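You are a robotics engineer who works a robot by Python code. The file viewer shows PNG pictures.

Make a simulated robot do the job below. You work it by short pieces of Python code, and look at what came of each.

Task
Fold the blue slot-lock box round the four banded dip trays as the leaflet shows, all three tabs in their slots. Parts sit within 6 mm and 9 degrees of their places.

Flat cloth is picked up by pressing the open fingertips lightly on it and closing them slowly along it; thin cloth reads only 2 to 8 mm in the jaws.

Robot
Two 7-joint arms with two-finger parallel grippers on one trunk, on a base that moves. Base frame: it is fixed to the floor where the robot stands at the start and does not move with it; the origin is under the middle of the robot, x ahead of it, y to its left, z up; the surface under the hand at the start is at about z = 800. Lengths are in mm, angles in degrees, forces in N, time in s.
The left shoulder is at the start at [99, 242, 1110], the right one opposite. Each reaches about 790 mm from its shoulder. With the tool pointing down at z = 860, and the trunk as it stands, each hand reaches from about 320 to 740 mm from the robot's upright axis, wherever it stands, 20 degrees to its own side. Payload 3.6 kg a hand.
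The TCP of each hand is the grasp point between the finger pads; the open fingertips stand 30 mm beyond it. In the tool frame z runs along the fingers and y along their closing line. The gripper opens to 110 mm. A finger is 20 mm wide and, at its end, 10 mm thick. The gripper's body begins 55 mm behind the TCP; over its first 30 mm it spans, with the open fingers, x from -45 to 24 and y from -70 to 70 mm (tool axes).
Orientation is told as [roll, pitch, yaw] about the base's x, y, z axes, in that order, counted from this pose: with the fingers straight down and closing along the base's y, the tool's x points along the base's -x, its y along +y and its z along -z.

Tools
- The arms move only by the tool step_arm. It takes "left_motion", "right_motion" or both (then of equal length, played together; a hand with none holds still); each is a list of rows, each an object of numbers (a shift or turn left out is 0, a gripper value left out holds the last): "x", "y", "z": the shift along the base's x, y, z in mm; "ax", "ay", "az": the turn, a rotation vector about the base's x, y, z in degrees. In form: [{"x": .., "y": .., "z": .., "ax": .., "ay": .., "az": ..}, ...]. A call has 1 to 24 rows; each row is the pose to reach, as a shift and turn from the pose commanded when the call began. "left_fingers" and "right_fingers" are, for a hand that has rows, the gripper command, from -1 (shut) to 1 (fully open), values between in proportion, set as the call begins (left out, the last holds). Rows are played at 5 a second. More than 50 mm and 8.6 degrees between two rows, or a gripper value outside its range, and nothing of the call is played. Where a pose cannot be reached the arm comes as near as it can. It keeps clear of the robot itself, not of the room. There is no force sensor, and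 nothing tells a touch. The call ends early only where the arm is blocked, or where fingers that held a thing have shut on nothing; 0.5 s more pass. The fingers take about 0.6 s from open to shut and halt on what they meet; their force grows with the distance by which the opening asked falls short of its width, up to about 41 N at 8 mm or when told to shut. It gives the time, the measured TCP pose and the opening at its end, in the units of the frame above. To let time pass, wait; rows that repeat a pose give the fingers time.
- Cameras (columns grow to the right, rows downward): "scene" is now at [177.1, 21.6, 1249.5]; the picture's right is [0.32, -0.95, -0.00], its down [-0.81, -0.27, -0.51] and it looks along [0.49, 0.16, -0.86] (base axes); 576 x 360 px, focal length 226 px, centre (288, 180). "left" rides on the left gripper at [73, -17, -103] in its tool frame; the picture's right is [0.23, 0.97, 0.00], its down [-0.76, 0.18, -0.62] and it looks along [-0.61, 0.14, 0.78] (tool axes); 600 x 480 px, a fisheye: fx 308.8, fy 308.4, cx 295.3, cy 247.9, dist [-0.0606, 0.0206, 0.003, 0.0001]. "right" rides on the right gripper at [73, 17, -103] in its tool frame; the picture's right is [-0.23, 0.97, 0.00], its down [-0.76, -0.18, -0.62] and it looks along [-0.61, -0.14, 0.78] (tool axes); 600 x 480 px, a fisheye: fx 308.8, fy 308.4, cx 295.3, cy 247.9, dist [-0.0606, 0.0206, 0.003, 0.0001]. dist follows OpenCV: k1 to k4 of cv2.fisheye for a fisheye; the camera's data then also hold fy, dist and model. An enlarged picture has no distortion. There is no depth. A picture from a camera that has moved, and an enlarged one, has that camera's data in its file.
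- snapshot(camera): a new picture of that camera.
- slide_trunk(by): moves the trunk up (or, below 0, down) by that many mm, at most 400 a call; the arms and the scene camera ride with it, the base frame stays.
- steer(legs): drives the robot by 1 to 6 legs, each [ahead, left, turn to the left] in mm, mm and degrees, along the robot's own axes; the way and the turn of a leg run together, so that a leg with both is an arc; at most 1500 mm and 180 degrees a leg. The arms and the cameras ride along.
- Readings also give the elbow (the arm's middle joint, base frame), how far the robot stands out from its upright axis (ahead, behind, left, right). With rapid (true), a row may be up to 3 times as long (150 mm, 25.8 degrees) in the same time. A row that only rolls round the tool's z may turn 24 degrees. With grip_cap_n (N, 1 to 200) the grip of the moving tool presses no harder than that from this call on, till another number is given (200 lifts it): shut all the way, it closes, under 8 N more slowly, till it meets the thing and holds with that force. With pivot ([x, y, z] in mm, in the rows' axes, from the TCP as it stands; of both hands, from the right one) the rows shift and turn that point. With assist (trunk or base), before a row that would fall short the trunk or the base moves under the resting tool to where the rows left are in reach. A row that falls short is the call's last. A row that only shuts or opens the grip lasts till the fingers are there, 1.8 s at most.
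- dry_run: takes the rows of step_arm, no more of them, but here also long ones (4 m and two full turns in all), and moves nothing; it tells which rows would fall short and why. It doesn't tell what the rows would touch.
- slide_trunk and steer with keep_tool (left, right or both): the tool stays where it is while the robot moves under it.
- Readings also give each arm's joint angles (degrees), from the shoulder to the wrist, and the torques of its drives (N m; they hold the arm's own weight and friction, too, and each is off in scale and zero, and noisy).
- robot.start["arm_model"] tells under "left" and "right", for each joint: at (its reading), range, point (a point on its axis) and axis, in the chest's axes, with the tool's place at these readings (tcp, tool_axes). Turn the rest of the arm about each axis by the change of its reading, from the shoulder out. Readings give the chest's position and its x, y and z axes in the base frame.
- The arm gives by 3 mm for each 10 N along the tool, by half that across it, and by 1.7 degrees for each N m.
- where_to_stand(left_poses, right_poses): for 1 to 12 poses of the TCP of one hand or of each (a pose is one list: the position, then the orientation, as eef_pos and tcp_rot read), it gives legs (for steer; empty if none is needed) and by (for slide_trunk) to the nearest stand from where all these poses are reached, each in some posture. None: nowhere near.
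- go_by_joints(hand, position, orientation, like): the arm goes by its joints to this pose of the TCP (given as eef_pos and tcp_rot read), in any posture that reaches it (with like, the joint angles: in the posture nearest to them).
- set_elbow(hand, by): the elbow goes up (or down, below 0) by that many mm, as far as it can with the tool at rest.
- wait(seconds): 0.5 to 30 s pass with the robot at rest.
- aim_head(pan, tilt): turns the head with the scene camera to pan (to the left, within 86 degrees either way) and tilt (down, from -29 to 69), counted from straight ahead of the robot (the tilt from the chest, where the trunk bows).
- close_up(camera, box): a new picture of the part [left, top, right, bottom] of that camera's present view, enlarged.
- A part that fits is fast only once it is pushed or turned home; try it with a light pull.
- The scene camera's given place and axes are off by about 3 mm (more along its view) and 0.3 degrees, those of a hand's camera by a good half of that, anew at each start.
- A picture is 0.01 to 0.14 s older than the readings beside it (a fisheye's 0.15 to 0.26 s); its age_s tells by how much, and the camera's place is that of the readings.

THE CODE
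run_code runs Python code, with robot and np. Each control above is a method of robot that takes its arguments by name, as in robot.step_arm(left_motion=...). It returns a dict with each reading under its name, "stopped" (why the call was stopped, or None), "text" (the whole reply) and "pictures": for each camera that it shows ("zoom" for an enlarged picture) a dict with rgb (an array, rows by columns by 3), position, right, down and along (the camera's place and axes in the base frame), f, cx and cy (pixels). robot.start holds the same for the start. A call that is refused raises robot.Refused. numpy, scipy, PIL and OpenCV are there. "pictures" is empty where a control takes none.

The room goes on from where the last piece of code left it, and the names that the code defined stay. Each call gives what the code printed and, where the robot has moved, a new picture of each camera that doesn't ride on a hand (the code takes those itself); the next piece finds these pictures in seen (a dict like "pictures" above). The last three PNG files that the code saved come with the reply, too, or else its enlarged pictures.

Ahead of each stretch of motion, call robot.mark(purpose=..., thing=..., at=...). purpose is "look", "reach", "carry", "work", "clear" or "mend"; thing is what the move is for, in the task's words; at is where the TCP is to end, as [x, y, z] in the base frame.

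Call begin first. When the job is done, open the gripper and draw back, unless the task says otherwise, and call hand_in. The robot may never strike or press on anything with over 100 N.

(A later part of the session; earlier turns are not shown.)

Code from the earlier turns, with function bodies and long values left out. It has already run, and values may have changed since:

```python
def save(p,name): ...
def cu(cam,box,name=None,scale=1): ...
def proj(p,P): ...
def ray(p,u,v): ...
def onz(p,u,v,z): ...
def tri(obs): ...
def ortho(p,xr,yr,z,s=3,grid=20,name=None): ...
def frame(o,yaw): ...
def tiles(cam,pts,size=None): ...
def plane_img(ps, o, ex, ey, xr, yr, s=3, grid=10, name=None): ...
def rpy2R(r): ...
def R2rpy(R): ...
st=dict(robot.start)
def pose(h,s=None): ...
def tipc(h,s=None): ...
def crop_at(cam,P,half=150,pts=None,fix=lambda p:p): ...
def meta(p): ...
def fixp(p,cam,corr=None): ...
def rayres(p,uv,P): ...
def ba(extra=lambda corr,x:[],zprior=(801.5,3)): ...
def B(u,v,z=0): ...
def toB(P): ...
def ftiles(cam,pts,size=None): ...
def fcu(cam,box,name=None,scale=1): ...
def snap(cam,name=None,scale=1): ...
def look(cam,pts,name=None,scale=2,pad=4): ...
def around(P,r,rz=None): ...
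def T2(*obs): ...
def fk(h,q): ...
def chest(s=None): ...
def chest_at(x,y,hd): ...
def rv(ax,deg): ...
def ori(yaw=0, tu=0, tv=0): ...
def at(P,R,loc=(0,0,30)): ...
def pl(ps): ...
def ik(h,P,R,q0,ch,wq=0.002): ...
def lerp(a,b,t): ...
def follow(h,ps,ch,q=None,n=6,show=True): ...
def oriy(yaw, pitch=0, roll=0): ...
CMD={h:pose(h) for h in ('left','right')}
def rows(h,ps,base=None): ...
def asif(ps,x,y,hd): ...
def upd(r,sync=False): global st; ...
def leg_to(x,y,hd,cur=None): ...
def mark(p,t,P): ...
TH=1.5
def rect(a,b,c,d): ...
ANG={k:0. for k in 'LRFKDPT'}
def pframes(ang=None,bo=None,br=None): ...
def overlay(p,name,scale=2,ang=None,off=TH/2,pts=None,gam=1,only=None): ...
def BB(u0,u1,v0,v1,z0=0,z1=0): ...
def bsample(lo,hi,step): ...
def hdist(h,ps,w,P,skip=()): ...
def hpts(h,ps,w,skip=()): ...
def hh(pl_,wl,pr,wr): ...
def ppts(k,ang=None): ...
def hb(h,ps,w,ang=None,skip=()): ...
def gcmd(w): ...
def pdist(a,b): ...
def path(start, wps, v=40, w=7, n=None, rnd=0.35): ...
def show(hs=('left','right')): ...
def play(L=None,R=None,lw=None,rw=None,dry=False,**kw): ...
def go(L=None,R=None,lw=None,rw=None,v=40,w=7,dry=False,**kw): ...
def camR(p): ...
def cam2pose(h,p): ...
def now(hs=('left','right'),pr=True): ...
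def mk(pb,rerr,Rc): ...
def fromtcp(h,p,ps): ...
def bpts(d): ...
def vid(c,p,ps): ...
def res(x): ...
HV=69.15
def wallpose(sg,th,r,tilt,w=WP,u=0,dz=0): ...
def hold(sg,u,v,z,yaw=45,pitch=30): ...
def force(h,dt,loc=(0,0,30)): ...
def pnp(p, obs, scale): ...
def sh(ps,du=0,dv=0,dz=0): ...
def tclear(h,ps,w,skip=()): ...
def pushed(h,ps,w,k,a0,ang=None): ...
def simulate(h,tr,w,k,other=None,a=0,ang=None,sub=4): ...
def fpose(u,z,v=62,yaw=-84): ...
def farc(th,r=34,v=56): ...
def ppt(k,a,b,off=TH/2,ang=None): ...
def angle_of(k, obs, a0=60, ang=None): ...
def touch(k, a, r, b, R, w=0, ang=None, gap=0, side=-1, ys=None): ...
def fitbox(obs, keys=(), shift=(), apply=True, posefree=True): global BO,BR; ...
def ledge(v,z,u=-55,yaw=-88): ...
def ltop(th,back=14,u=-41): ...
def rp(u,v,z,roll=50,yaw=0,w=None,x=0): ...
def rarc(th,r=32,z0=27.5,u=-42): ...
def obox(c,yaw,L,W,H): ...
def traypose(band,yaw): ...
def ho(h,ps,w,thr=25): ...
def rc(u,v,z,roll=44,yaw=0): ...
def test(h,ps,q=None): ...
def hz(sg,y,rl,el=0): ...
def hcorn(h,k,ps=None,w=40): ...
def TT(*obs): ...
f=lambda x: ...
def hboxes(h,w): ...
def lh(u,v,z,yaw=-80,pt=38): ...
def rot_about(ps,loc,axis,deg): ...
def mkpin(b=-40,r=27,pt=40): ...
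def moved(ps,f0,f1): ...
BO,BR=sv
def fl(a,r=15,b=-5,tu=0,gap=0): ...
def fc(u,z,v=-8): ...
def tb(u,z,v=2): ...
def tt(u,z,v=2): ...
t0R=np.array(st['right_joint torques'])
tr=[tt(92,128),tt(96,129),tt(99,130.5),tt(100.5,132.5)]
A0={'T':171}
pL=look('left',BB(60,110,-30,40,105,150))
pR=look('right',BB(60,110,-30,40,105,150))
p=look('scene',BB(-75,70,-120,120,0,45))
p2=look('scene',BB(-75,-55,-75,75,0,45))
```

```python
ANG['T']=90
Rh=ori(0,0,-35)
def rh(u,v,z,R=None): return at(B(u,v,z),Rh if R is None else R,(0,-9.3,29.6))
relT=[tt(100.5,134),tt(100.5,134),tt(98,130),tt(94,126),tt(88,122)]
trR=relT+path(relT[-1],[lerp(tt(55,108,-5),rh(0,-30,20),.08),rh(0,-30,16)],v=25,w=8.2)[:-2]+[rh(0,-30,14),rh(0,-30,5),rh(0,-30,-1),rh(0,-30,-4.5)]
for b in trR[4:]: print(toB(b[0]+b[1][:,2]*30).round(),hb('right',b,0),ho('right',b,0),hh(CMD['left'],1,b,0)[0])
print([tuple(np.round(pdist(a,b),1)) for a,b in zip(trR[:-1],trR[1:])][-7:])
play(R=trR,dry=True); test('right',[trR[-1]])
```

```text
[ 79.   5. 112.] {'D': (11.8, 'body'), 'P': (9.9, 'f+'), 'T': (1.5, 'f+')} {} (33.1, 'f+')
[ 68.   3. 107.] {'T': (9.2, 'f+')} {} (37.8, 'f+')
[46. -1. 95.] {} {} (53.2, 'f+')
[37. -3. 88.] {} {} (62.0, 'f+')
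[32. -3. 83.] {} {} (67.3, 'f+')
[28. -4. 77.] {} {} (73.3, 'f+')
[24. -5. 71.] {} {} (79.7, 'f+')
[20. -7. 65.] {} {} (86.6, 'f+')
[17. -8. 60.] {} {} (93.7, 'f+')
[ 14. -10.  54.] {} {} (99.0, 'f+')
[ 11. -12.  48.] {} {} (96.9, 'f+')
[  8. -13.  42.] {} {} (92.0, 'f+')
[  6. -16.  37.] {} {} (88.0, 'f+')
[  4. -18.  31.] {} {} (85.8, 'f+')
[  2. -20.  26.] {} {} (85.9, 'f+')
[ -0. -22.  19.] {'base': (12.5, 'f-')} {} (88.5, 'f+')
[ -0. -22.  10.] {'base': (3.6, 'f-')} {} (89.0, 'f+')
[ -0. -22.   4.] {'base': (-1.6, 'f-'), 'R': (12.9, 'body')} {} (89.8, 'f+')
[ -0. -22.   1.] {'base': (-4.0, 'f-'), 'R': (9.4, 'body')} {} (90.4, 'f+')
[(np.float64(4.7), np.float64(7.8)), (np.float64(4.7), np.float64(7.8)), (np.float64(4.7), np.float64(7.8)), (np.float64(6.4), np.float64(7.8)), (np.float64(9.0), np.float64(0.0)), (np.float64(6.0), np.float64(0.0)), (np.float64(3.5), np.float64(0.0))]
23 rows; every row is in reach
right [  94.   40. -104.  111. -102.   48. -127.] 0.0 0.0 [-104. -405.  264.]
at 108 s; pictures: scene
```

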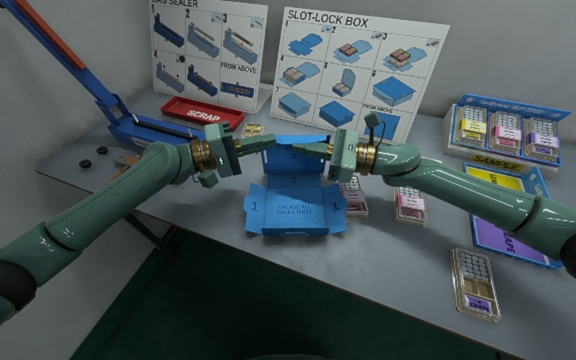

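```python
trR=relT+[tt(80,119)]+path(tt(80,119),[lerp(tt(55,108,-5),rh(0,-25,20),.08),rh(0,-25,16)],v=25,w=8.2)[1:-2]+[rh(0,-25,14),rh(0,-25,5),rh(0,-25,-1),rh(0,-25,-4.5)]
mark('reach','base of the blank, to hold it',trR[-1][0])
play(R=trR)
pL=look('left',BB(60,110,-30,40,105,150)); pR=snap('right'); p=look('scene',BB(-90,130,-130,130,0,140))
overlay(pL,'b.png',2,off=0,only=['T'],gam=.6); overlay(pR,'c.png',2,off=0); overlay(p,'a.png',2,off=0);
```

```text
Traceback (most recent call last):
  File "code113", line 3, in <module>
    play(R=trR)
    ~~~~^^^^^^^
  File "code23", line 58, in play
    r=upd(robot.step_arm(**a,**kw))
          ~~~~~~~~~~~~~~^^^^^^^^^^
Refused: row 7 steps farther than a row can; nothing moved
at 108 s; pictures: scene
```

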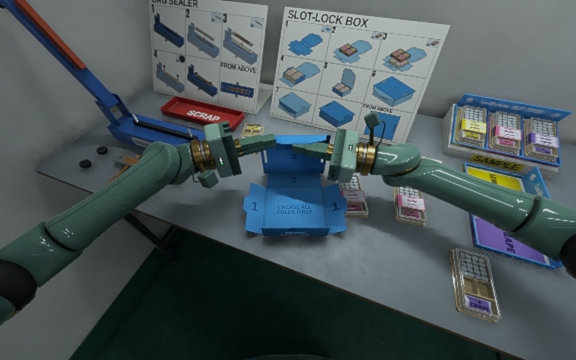

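```python
def fill(start,tr,dmax=48,amax=8.4):
    out=[]; cur=start
    for q in tr:
        d,a=pdist(cur,q); n=max(1,int(np.ceil(max(d/dmax,a/amax))))
        out+=[lerp(cur,q,(i+1)/n) for i in range(n)]; cur=q
    return out
trR=fill(CMD['right'],relT+[tt(80,119)]+path(tt(80,119),[lerp(tt(55,108,-5),rh(0,-25,20),.08),rh(0,-25,16)],v=25,w=8.2)[:-2]+[rh(0,-25,14),rh(0,-25,5),rh(0,-25,-1),rh(0,-25,-4.5)])
print(len(trR))
mark('reach','base of the blank, to hold it',trR[-1][0])
play(R=trR)
pL=look('left',BB(60,110,-30,40,105,150)); pR=snap('right'); p=look('scene',BB(-90,130,-130,130,0,140))
overlay(pL,'b.png',2,off=0,only=['T'],gam=.6); overlay(pR,'c.png',2,off=0); overlay(p,'a.png',2,off=0);
```

```text
24
["right joints allow a turn about the tool's z of: [340.0, -50.0]"]
right tcp(box) [ -0.92 -34.28  30.3 ] err [-0.92  0.08  5.22] rot err [ 0.3 -0.4  0.1] w 0.2 q [  98.   39. -108.  111.  -99.   44. -125.]
at 113 s; pictures: scene, b.png, c.png, a.png
```

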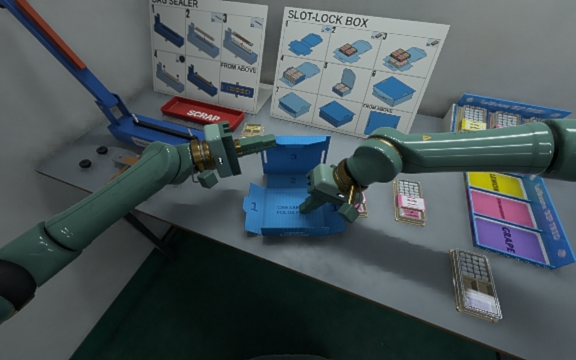

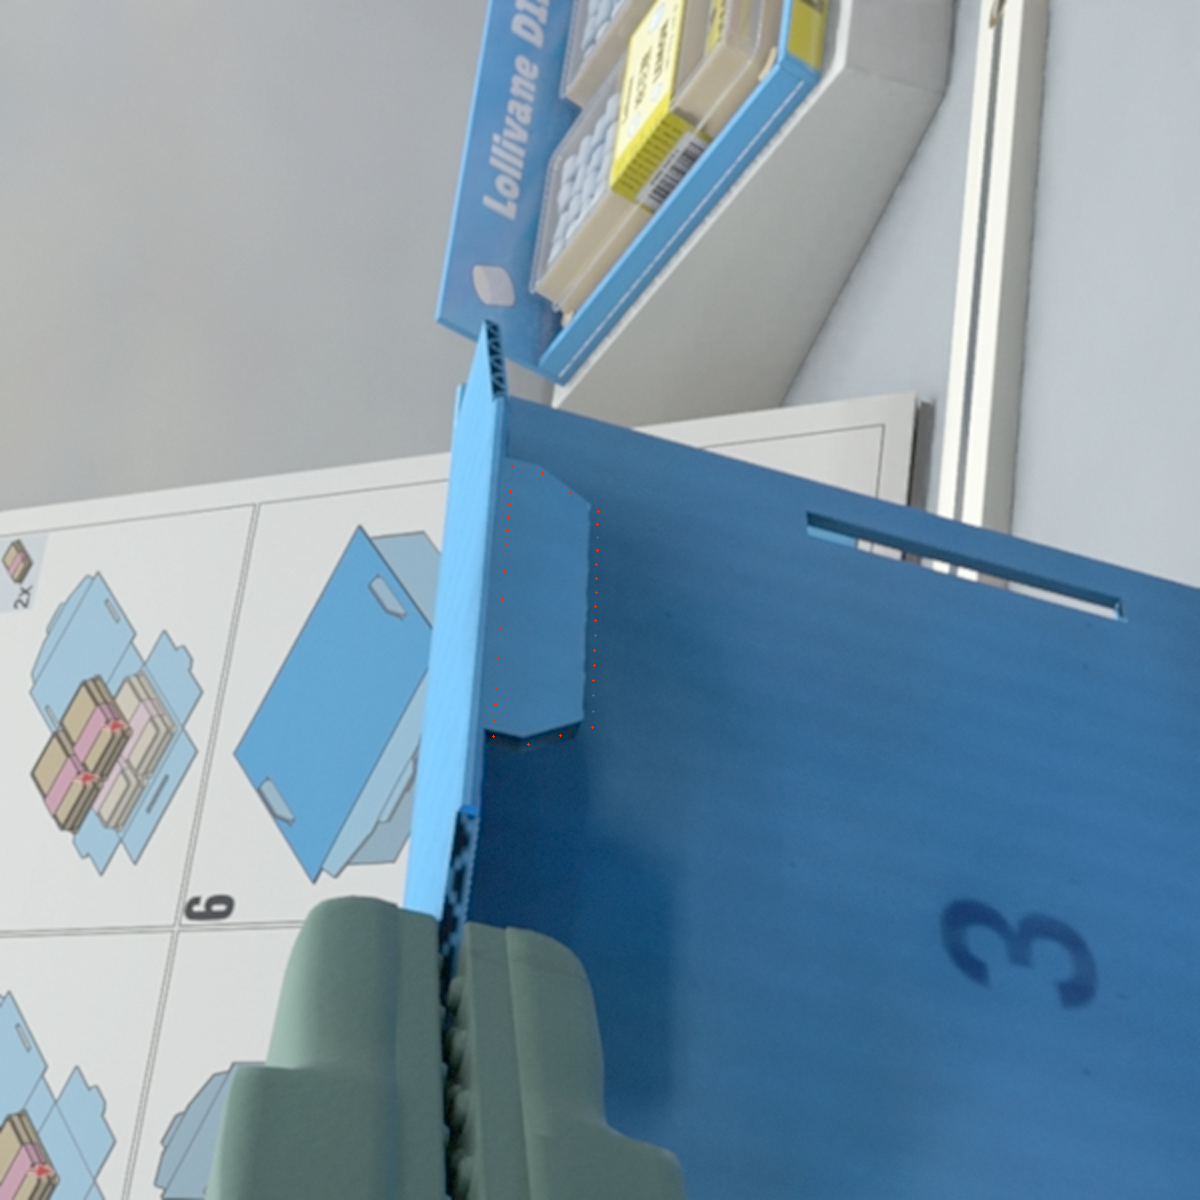

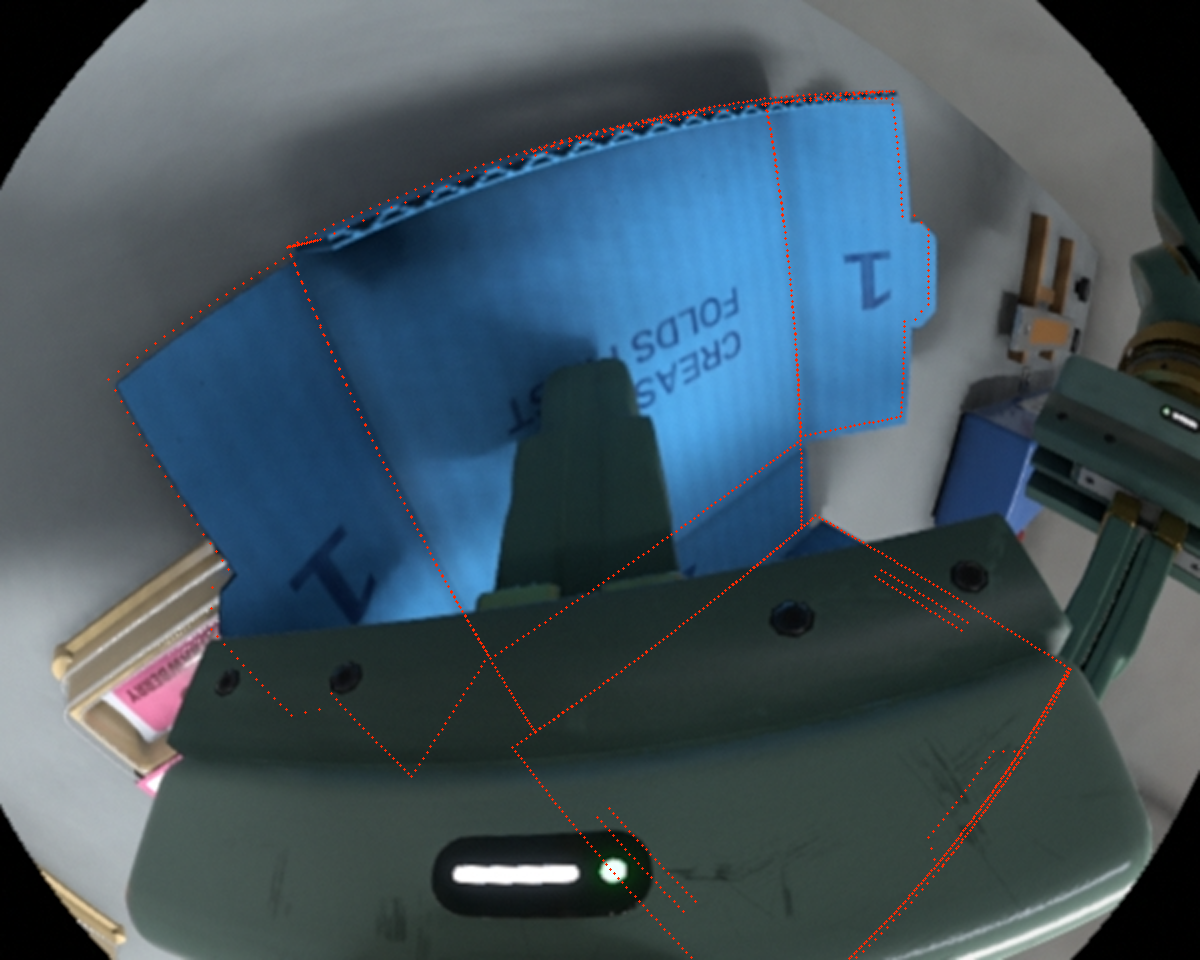

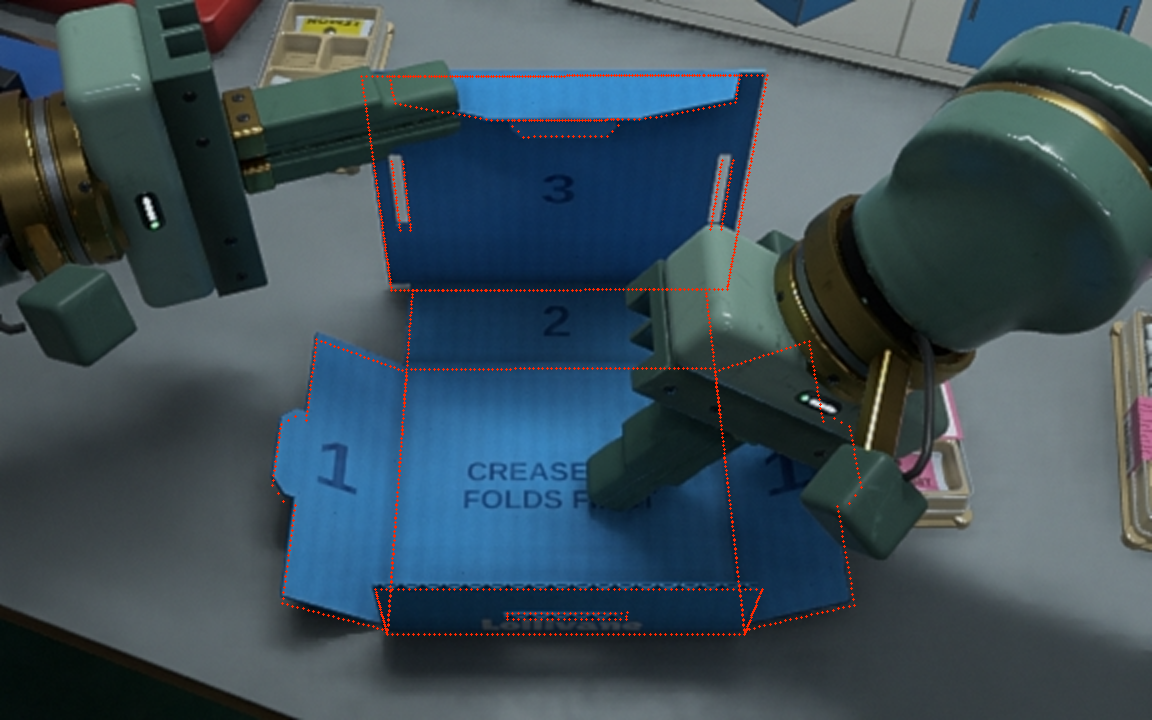

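```python
Vax=BR[:,1]; Uax=BR[:,0]
def turn(ps,P,ax,a): Q=rv(ax,a); return (P+Q@(ps[0]-P),Q@ps[1])
op=turn(CMD['left'],B(109.8,0,132),Vax,7.5)
RL=oriy(-90,40)
def le(v,z,u=0): return at(B(u,v,z),RL,(-9.7,0,29.6))
out=(op[0]-op[1][:,2]*45,op[1])
trL=path(op,[out,le(145,55,10),le(135,24),le(118,22)],v=30,w=8.2)
for a in trL: print(toB(a[0]+a[1][:,2]*30).round(),hb('left',a,22,{'P':82}),ho('left',a,22),tclear('left',a,22))
def arc(a,r,sg=1,g=.75): return (sg*(HV+r*np.cos(np.radians(a))+g*np.sin(np.radians(a))), .75+r*np.sin(np.radians(a))-g*np.cos(np.radians(a)))
stroke=[le(*arc(40,36)),le(*arc(56,36)),le(*arc(75,37)),le(*arc(95,38)),le(*arc(115,41)),le(*arc(135,45))]+[touch('L',a,r,0,RL,w=22) for a,r in ((150,46),(162,48),(171,49))]
sv=CMD['left']; CMD['left']=trL[-1]; simulate('left',stroke,22,'L',other=(pose('right'),0),a=33); CMD['left']=sv
play(L=[op]+trL+stroke,dry=True)
```

```text
[ 92.  54. 134.] {'D': (9.1, 'f+'), 'P': (10.9, 'f+')} {} 78.1
[ 83.  80. 135.] {} {} 79.1
[ 76.  87. 129.] {} {} 78.6
[ 70.  91. 124.] {} {} 74.3
[ 64.  95. 118.] {} {} 71.2
[ 58.  99. 112.] {} {} 69.2
[ 52. 104. 106.] {} {} 68.5
[ 47. 108. 100.] {} {} 68.8
[ 41. 113.  94.] {} {} 70.1
[ 36. 118.  87.] {} {} 67.4
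[ 32. 123.  81.] {} {} 62.7
[ 27. 128.  75.] {} {} 58.2
[ 23. 133.  69.] {} {} 54.1
[ 19. 139.  63.] {} {} 50.2
[ 15. 144.  57.] {} {} 46.7
[ 11. 150.  51.] {} {} 43.4
[  4. 146.  29.] {} {} 22.6
[  0. 135.  17.] {'L': (14.1, 'f+')} {} 10.1
[  0. 125.  15.] {'L': (7.5, 'f-')} {} 9.0
[ -0. 124.  40.] L 44 table 10.3 {'L': (1.0, 'f-')} ((106.1, 'f+'), 'f+')
[ -0. 116.  47.] L 57 table 17.2 {'L': (1.2, 'f+')} ((99.9, 'f+'), 'f+')
[ -0. 106.  53.] L 76 table 23.3 {'L': (1.1, 'f-')} ((91.1, 'f+'), 'f+')
[ 0. 93. 55.] L 96 table 25.7 {'L': (1.1, 'f+')} ((79.6, 'f+'), 'f+')
[-0. 79. 55.] L 115 table 25.3 {'L': (0.8, 'f-')} ((66.3, 'f+'), 'f+')
[-0. 64. 50.] L 136 table 20.1 {'L': (1.1, 'f+')} ((50.9, 'f+'), 'f+')
[-0. 50. 48.] L 151 table 19.1 {'L': (1.1, 'f+')} ((37.5, 'f+'), 'f+')
[-0. 44. 42.] L 163 table 13.0 {'base': (12.2, 'f+'), 'L': (1.3, 'f-')} ((29.5, 'f+'), 'f+')
[ 0. 41. 37.] L 172 table 7.3 {'base': (6.6, 'f-'), 'L': (1.1, 'f+')} ((24.3, 'f+'), 'f+')
29 rows; every row is in reach
at 113 s; pictures: scene
```

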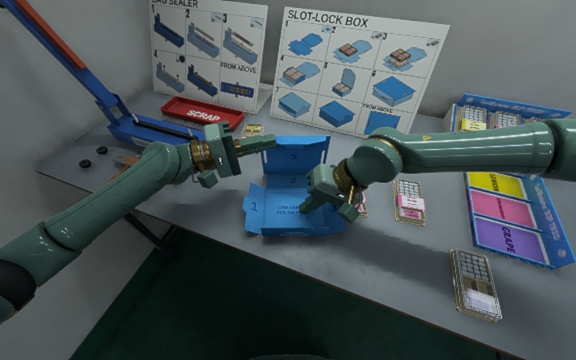

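```python
mark('work','front flap',op[0])
play(L=[lerp(CMD['left'],op,.5),op])
trL=fill(op,[op]+path(op,[out,le(132,55,10),le(124,24),le(*arc(36,38))],v=25,w=8.2)+[le(*arc(44,36)),le(*arc(51,36)),le(*arc(51,36)),le(*arc(42,36))])
mark('work','crease of the left side wall',trL[-1][0])
play(L=trL,lw=22)
ANG['P']=82
A0={'L':52}
pL=snap('left'); pR=snap('right'); p=look('scene',BB(-90,130,-130,130,0,140))
overlay(pL,'b.png',2,A0,off=0); overlay(pR,'c.png',2,A0,off=0); overlay(p,'a.png',2,A0,off=0);
```

```text
["left joints allow a turn about the tool's z of: [230.0, -160.0]"]
left tcp(box) [ 88.4   69.49 135.3 ] err [0.98 0.96 0.35] rot err [-0.3  -0.13  0.1 ] w 0.8 q [ 53.  41. -53. 102. 137. -31.  33.]
["left joints allow a turn about the tool's z of: [160.0, -190.0]"]
["left joints allow a turn about the tool's z of: [160.0, -190.0]"]
left tcp(box) [  1.21 123.61  39.5 ] err [ 1.21  0.75 -1.22] rot err [-0.1  -0.23  0.19] w 22.0 q [ 55.  45. -53. 112. 108. -81. -16.]
at 121 s; pictures: scene, b.png, c.png, a.png
```

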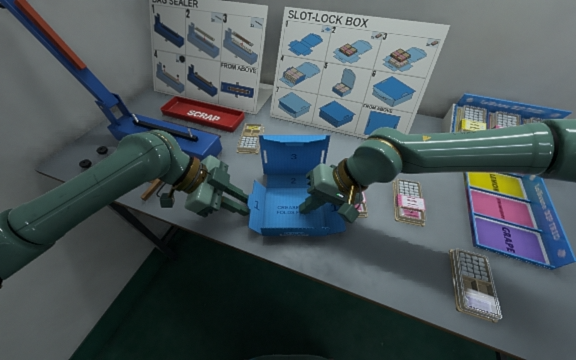

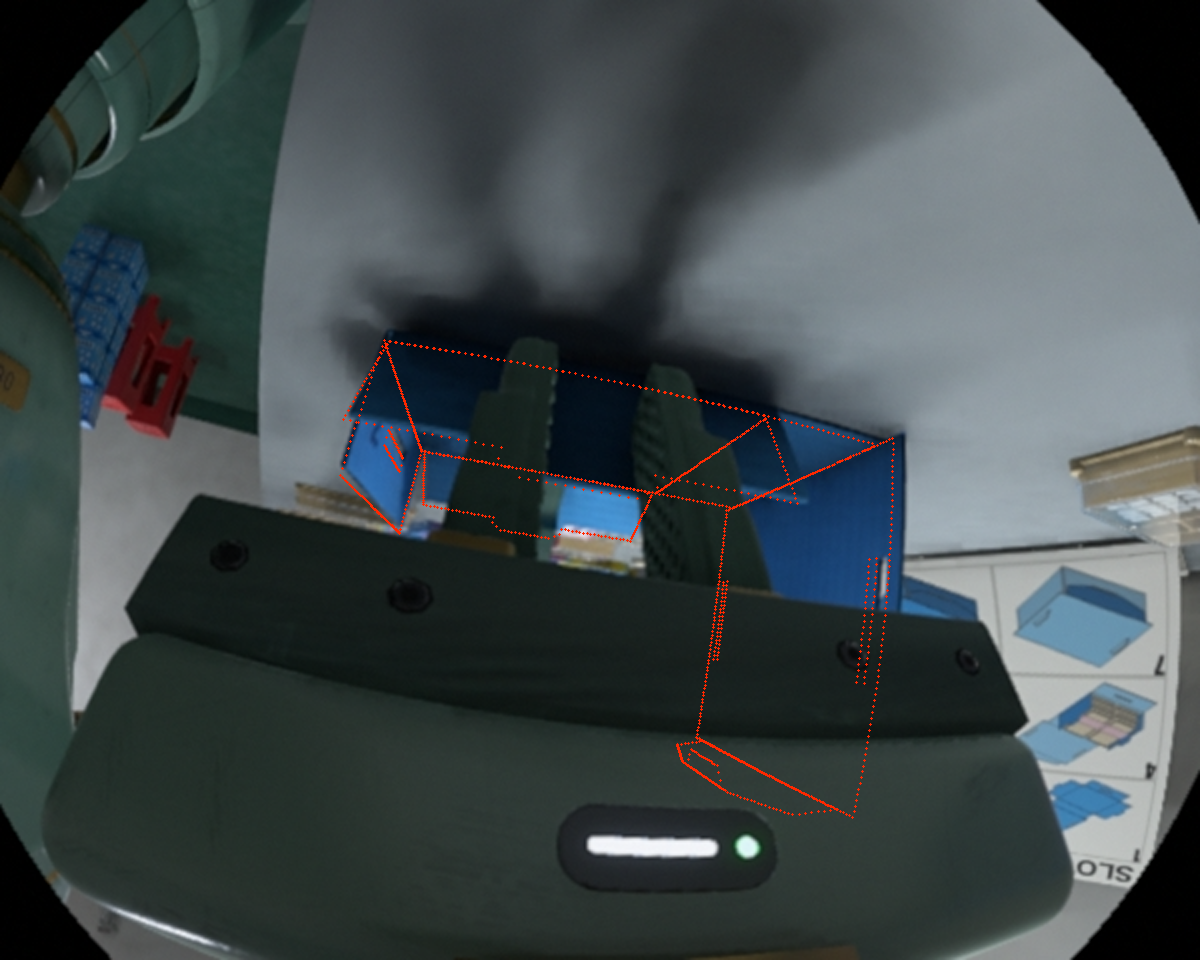

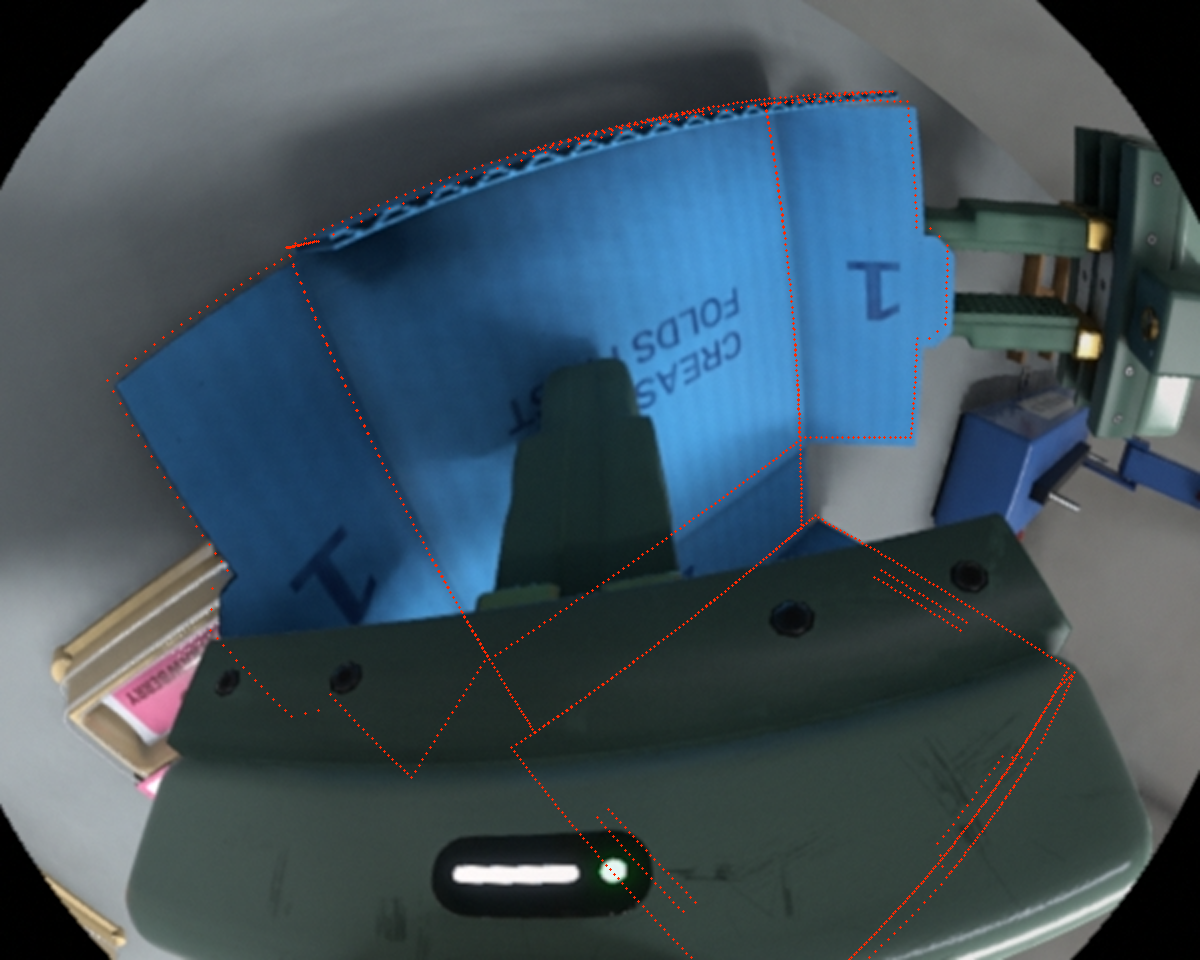

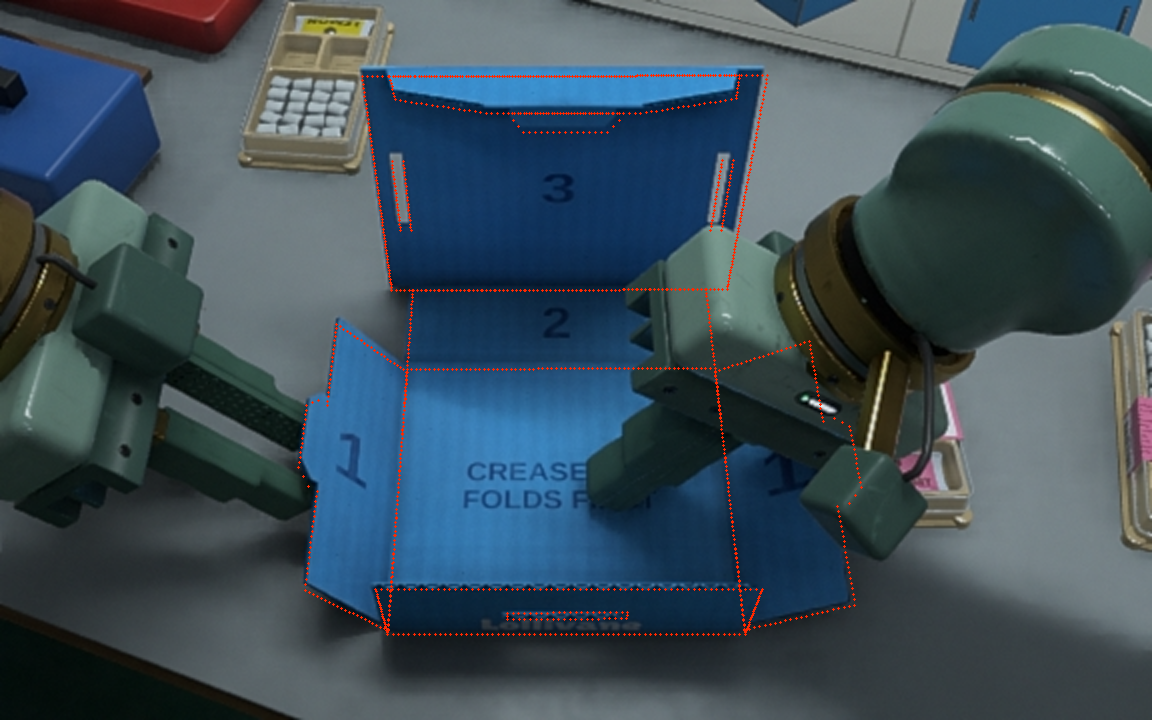

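```python
t0L=np.array(st['left_joint torques'])
endL=touch('L',171,49,0,RL,w=22,gap=-5)
tr=path(CMD['left'],stroke[1:]+[endL],v=10)
mark('work','crease of the left side wall',endL[0])
play(L=tr)
print(len(tr),force('left',np.array(st['left_joint torques'])-t0L))
A0={'L':171,'D':88.5}
pL=snap('left'); pR=snap('right'); p=look('scene',BB(-90,130,-130,130,0,140))
overlay(pR,'c.png',2,A0,off=0); overlay(p,'a.png',2,A0,off=0);
```

```text
["left joints allow a turn about the tool's z of: [160.0, -180.0]"]
left tcp(box) [-0.16 40.95 37.3 ] err [-0.16  0.85  5.51] rot err [-0.2  -0.15 -0.07] w 21.5 q [ 58.  32. -59. 110.  98. -81.  -6.]
12 (array([  1.65,  -6.59, -10.5 ]), array([ 0.94, -1.8 ,  0.01,  0.3 , -0.08, -0.23,  0.01]))
at 123 s; pictures: scene, c.png, a.png
```

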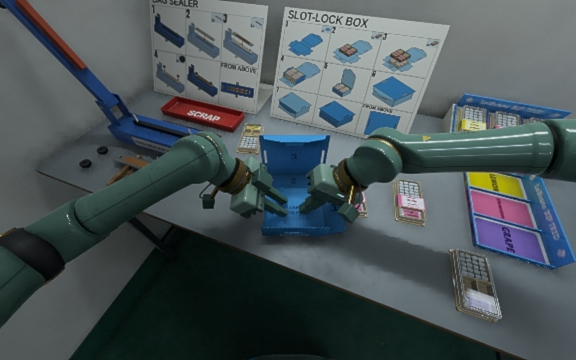

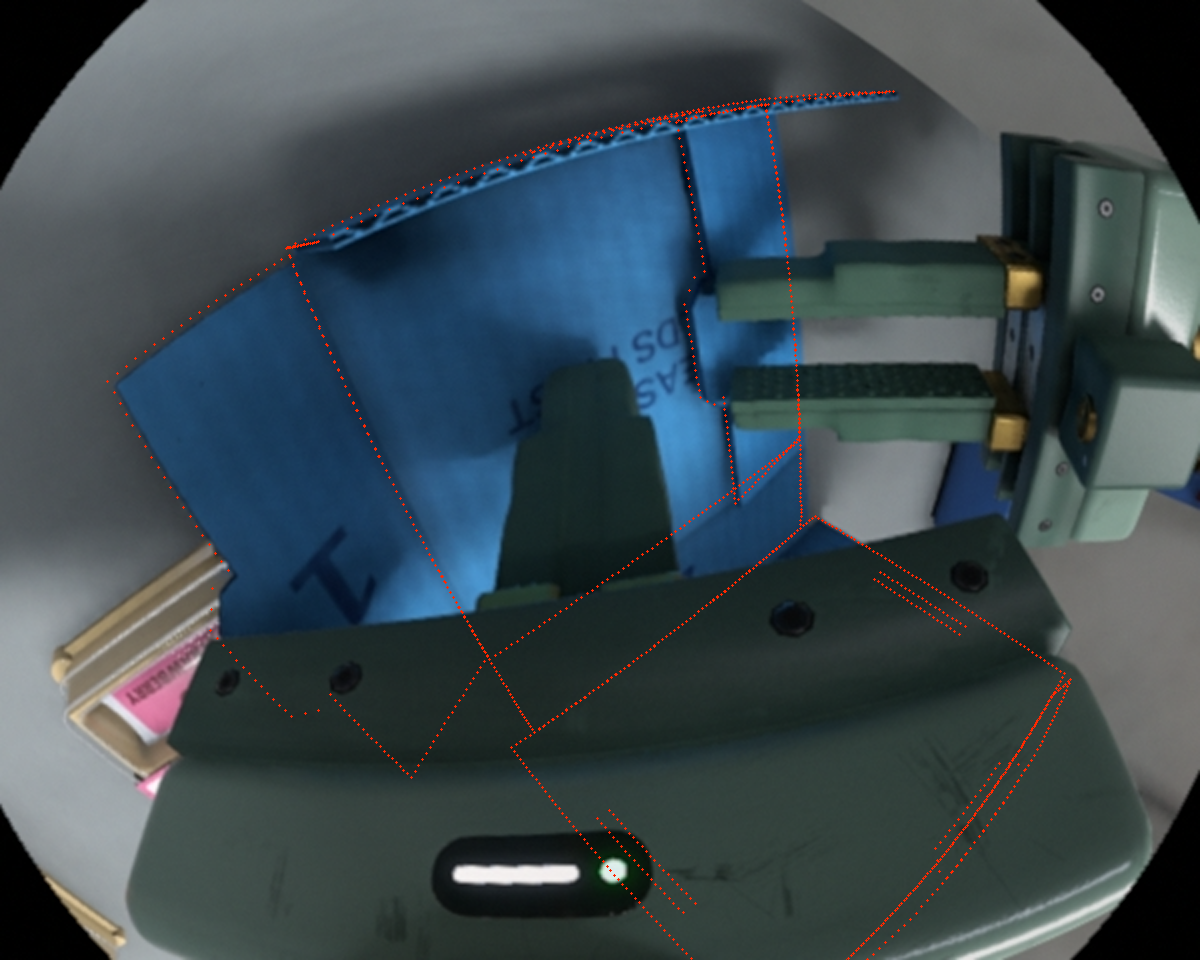

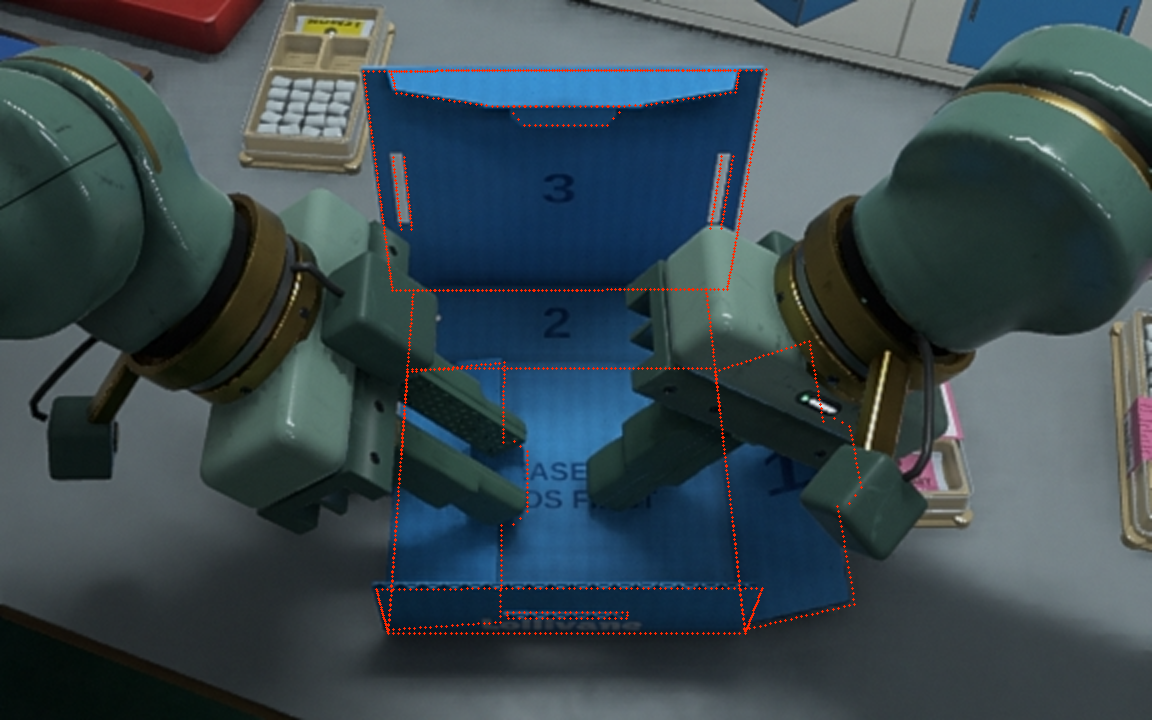

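```python
back=[touch('L',a,r,0,RL,w=22) for a,r in ((168,49),(155,47))]+[le(*arc(a,r)) for a,r in ((140,46),(126,43),(113,41),(103,41),(96,41),(91,41),(86,42))]
up=[le(77,54),le(73,68),le(62,74)]
tr=[sh(endL,dz=-1.5)]*5+back+up
for a in up: print(hb('left',a,22,{'L':89}))
mark('work','crease of the left side wall',tr[-1][0])
play(L=tr)
ANG['D']=88.5
A0={'L':89}
pL=snap('left'); pR=snap('right'); p=look('scene',BB(-70,70,30,100,0,55))
overlay(pL,'b.png',2,A0,off=0); overlay(pR,'c.png',2,A0,off=0); overlay(p,'a.png',2,A0,off=0,gam=.7);
```

```text
{'L': (6.5, 'f+')}
{'L': (11.1, 'f-')}
{'L': (8.6, 'f+')}
["left joints allow a turn about the tool's z of: [180.0, -180.0]"]
left tcp(box) [ 0.67 89.11 90.1 ] err [ 0.67  0.65 -0.34] rot err [-0.1  -0.08  0.06] w 21.8 q [ 64.  41. -56. 115. 109. -84.  -4.]
at 127 s; pictures: scene, b.png, c.png, a.png
```

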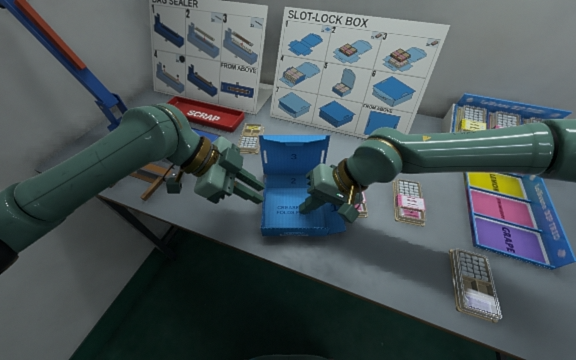

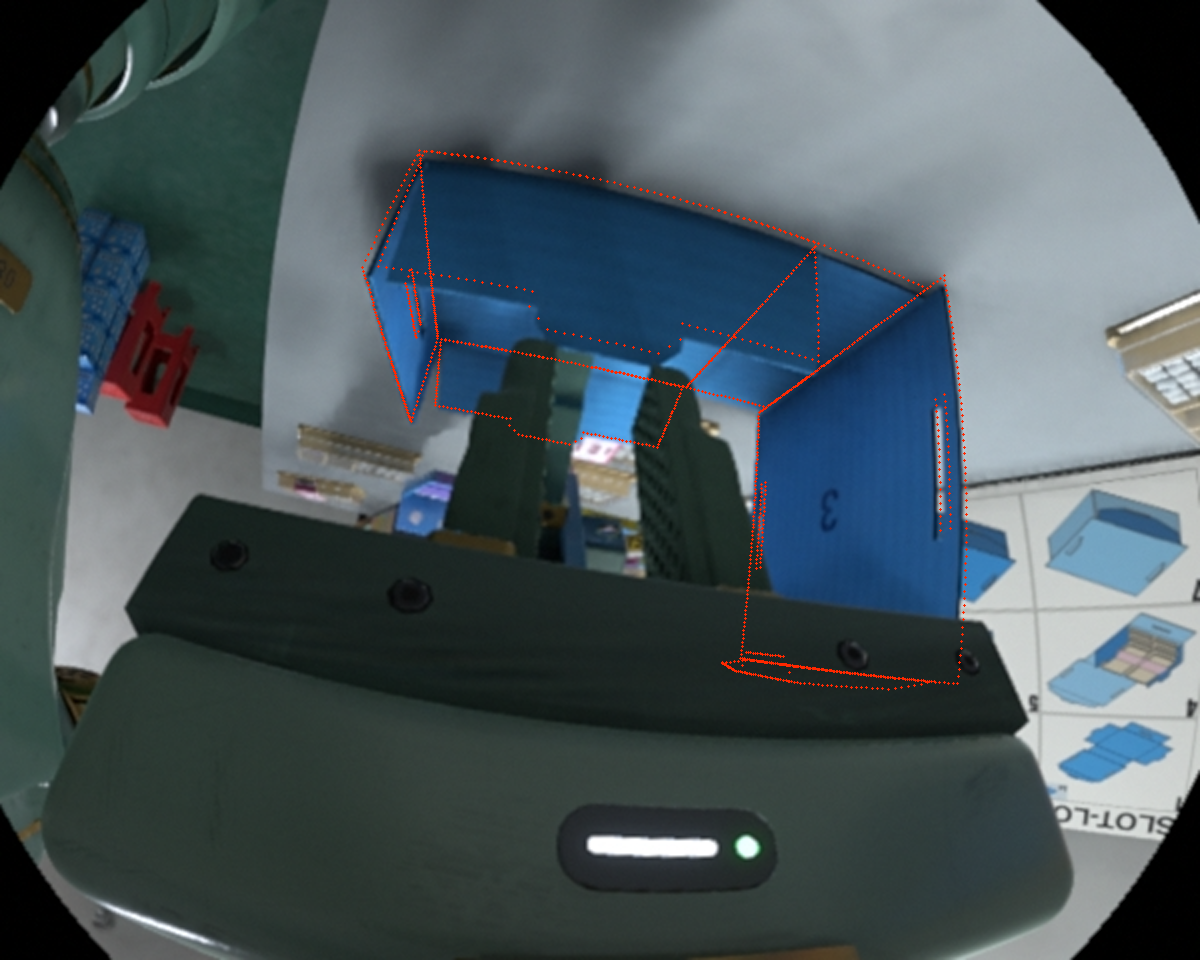

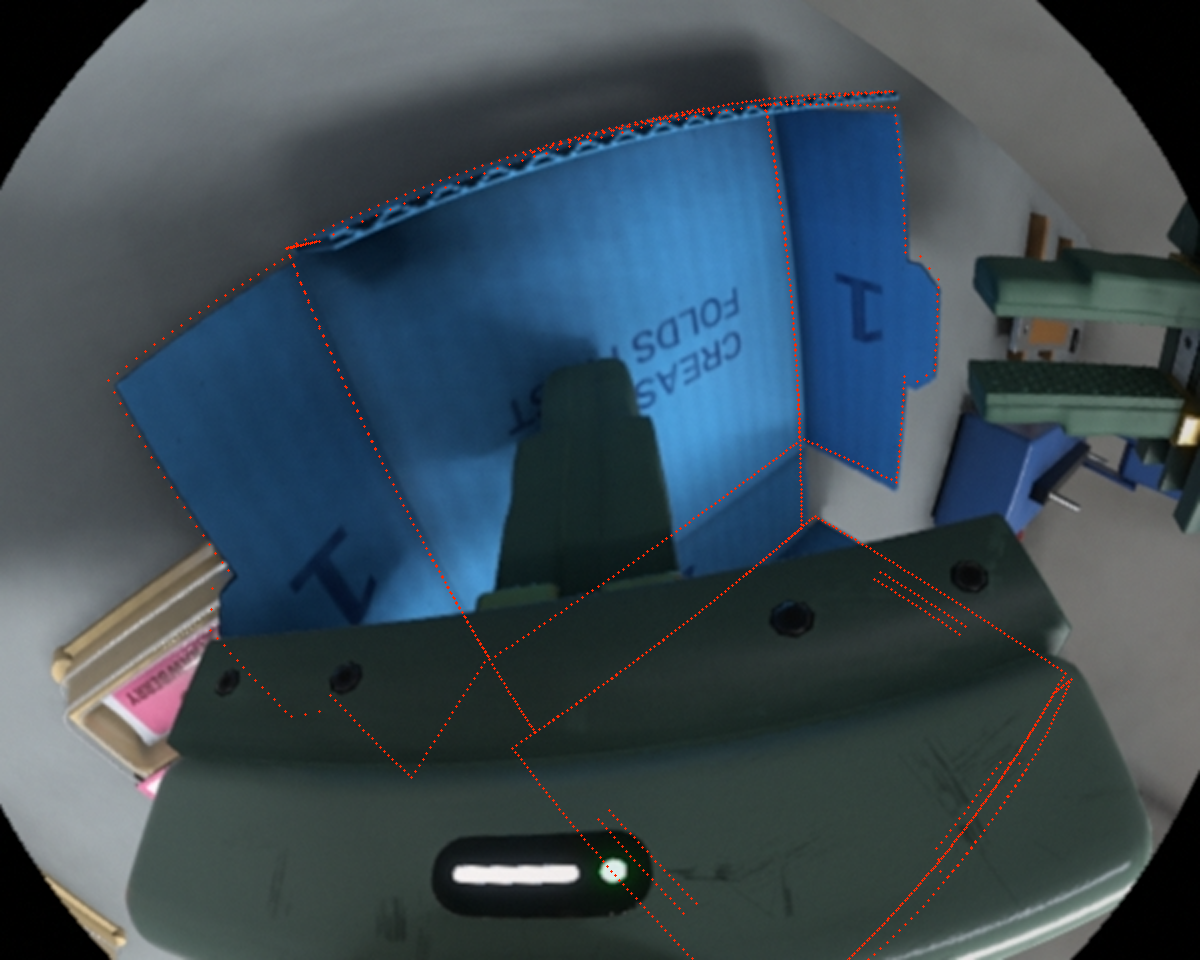

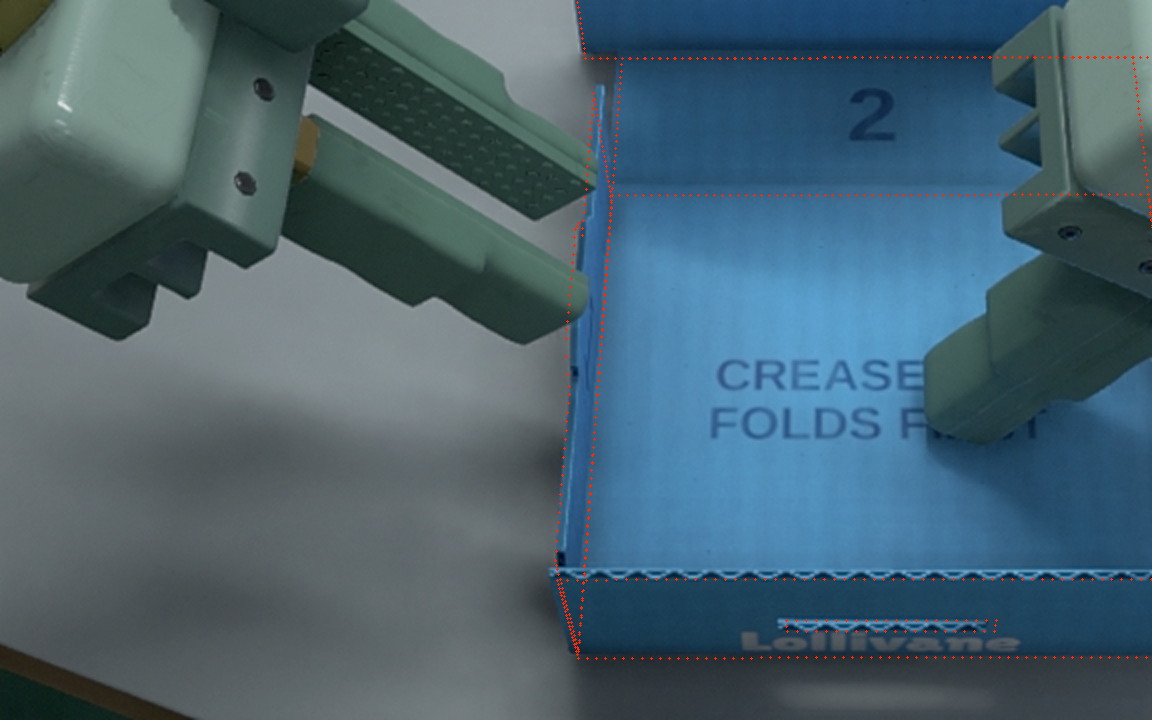

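```python
p2=look('scene',BB(-70,115,-120,85,0,45),'a.png',2)
pz=look('scene',around(B(-55,69,30),18),'b.png',2)
```

```text
at 127 s; pictures: a.png, b.png
```

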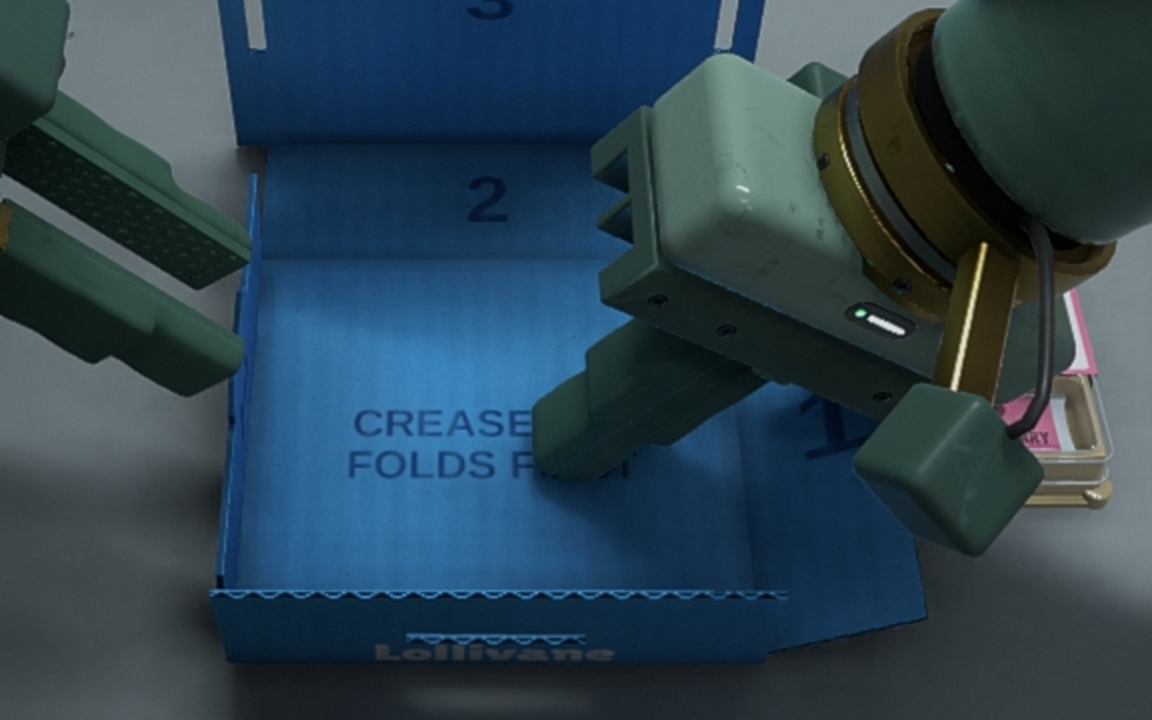

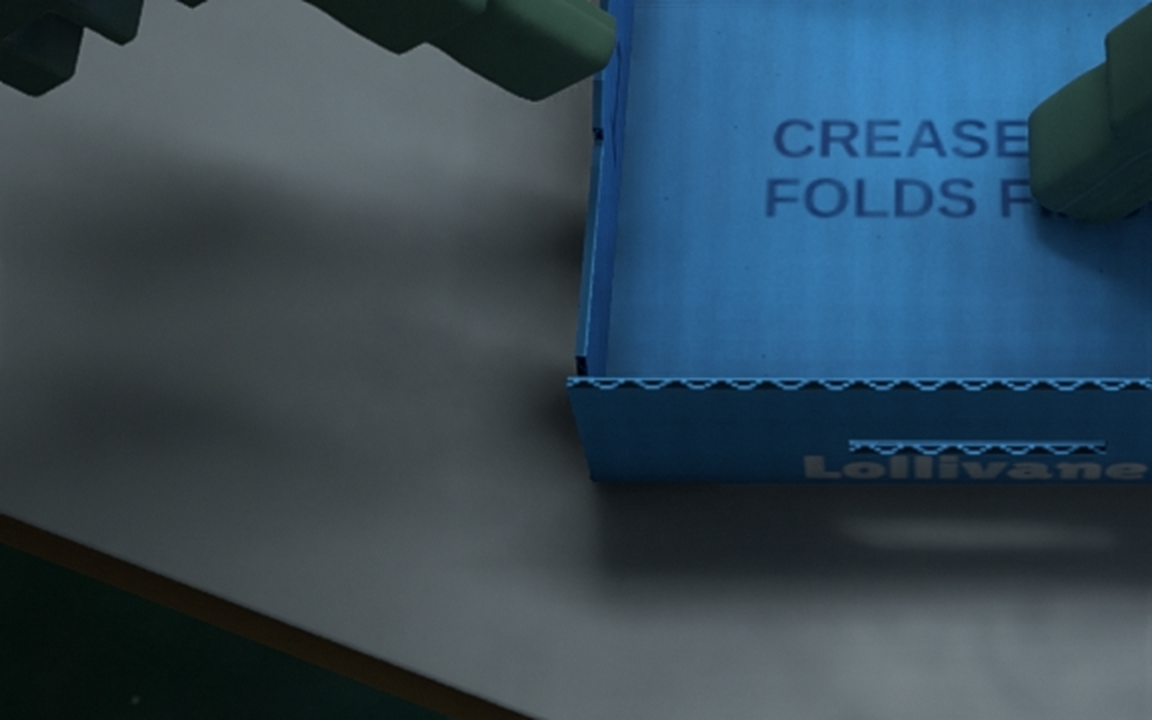

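```python
ANG['L']=91
obs=[(p2,2,'F',(44.6,-69.15,0),(209,594)),(p2,2,'F',(44.6,69.15,0),(789,595)),(p2,2,'F',(0,-69.15,-.75),(227,661)),(p2,2,'F',(0,69.15,-.75),(764,663)),
(p2,2,'D',(0,79.1,.75),(237,146)),(p2,2,'L',(44.2,-61.8,0),(254,174)),(p2,2,'L',(44.2,61.8,0),(220,575)),(p2,2,'R',(44.2,-61.8,0),(927,618)),(p2,2,'D',(41.8,69.15,.75),(258,52)),(p2,2,'D',(41.8,-69.15,.75),(724,51))]
fitbox(obs,keys=('L','R','F','D'));
```

```text
shift [2.1  1.53 0.  ] yaw 24.76 {'L': 92.7, 'R': 29.3, 'F': 85.2, 'D': 86.7} cam [] res mm [0.11 0.24 0.23 0.28 0.33 0.21 0.2  0.2  0.31 0.52]
at 127 s; pictures: none, as the robot has not moved
```

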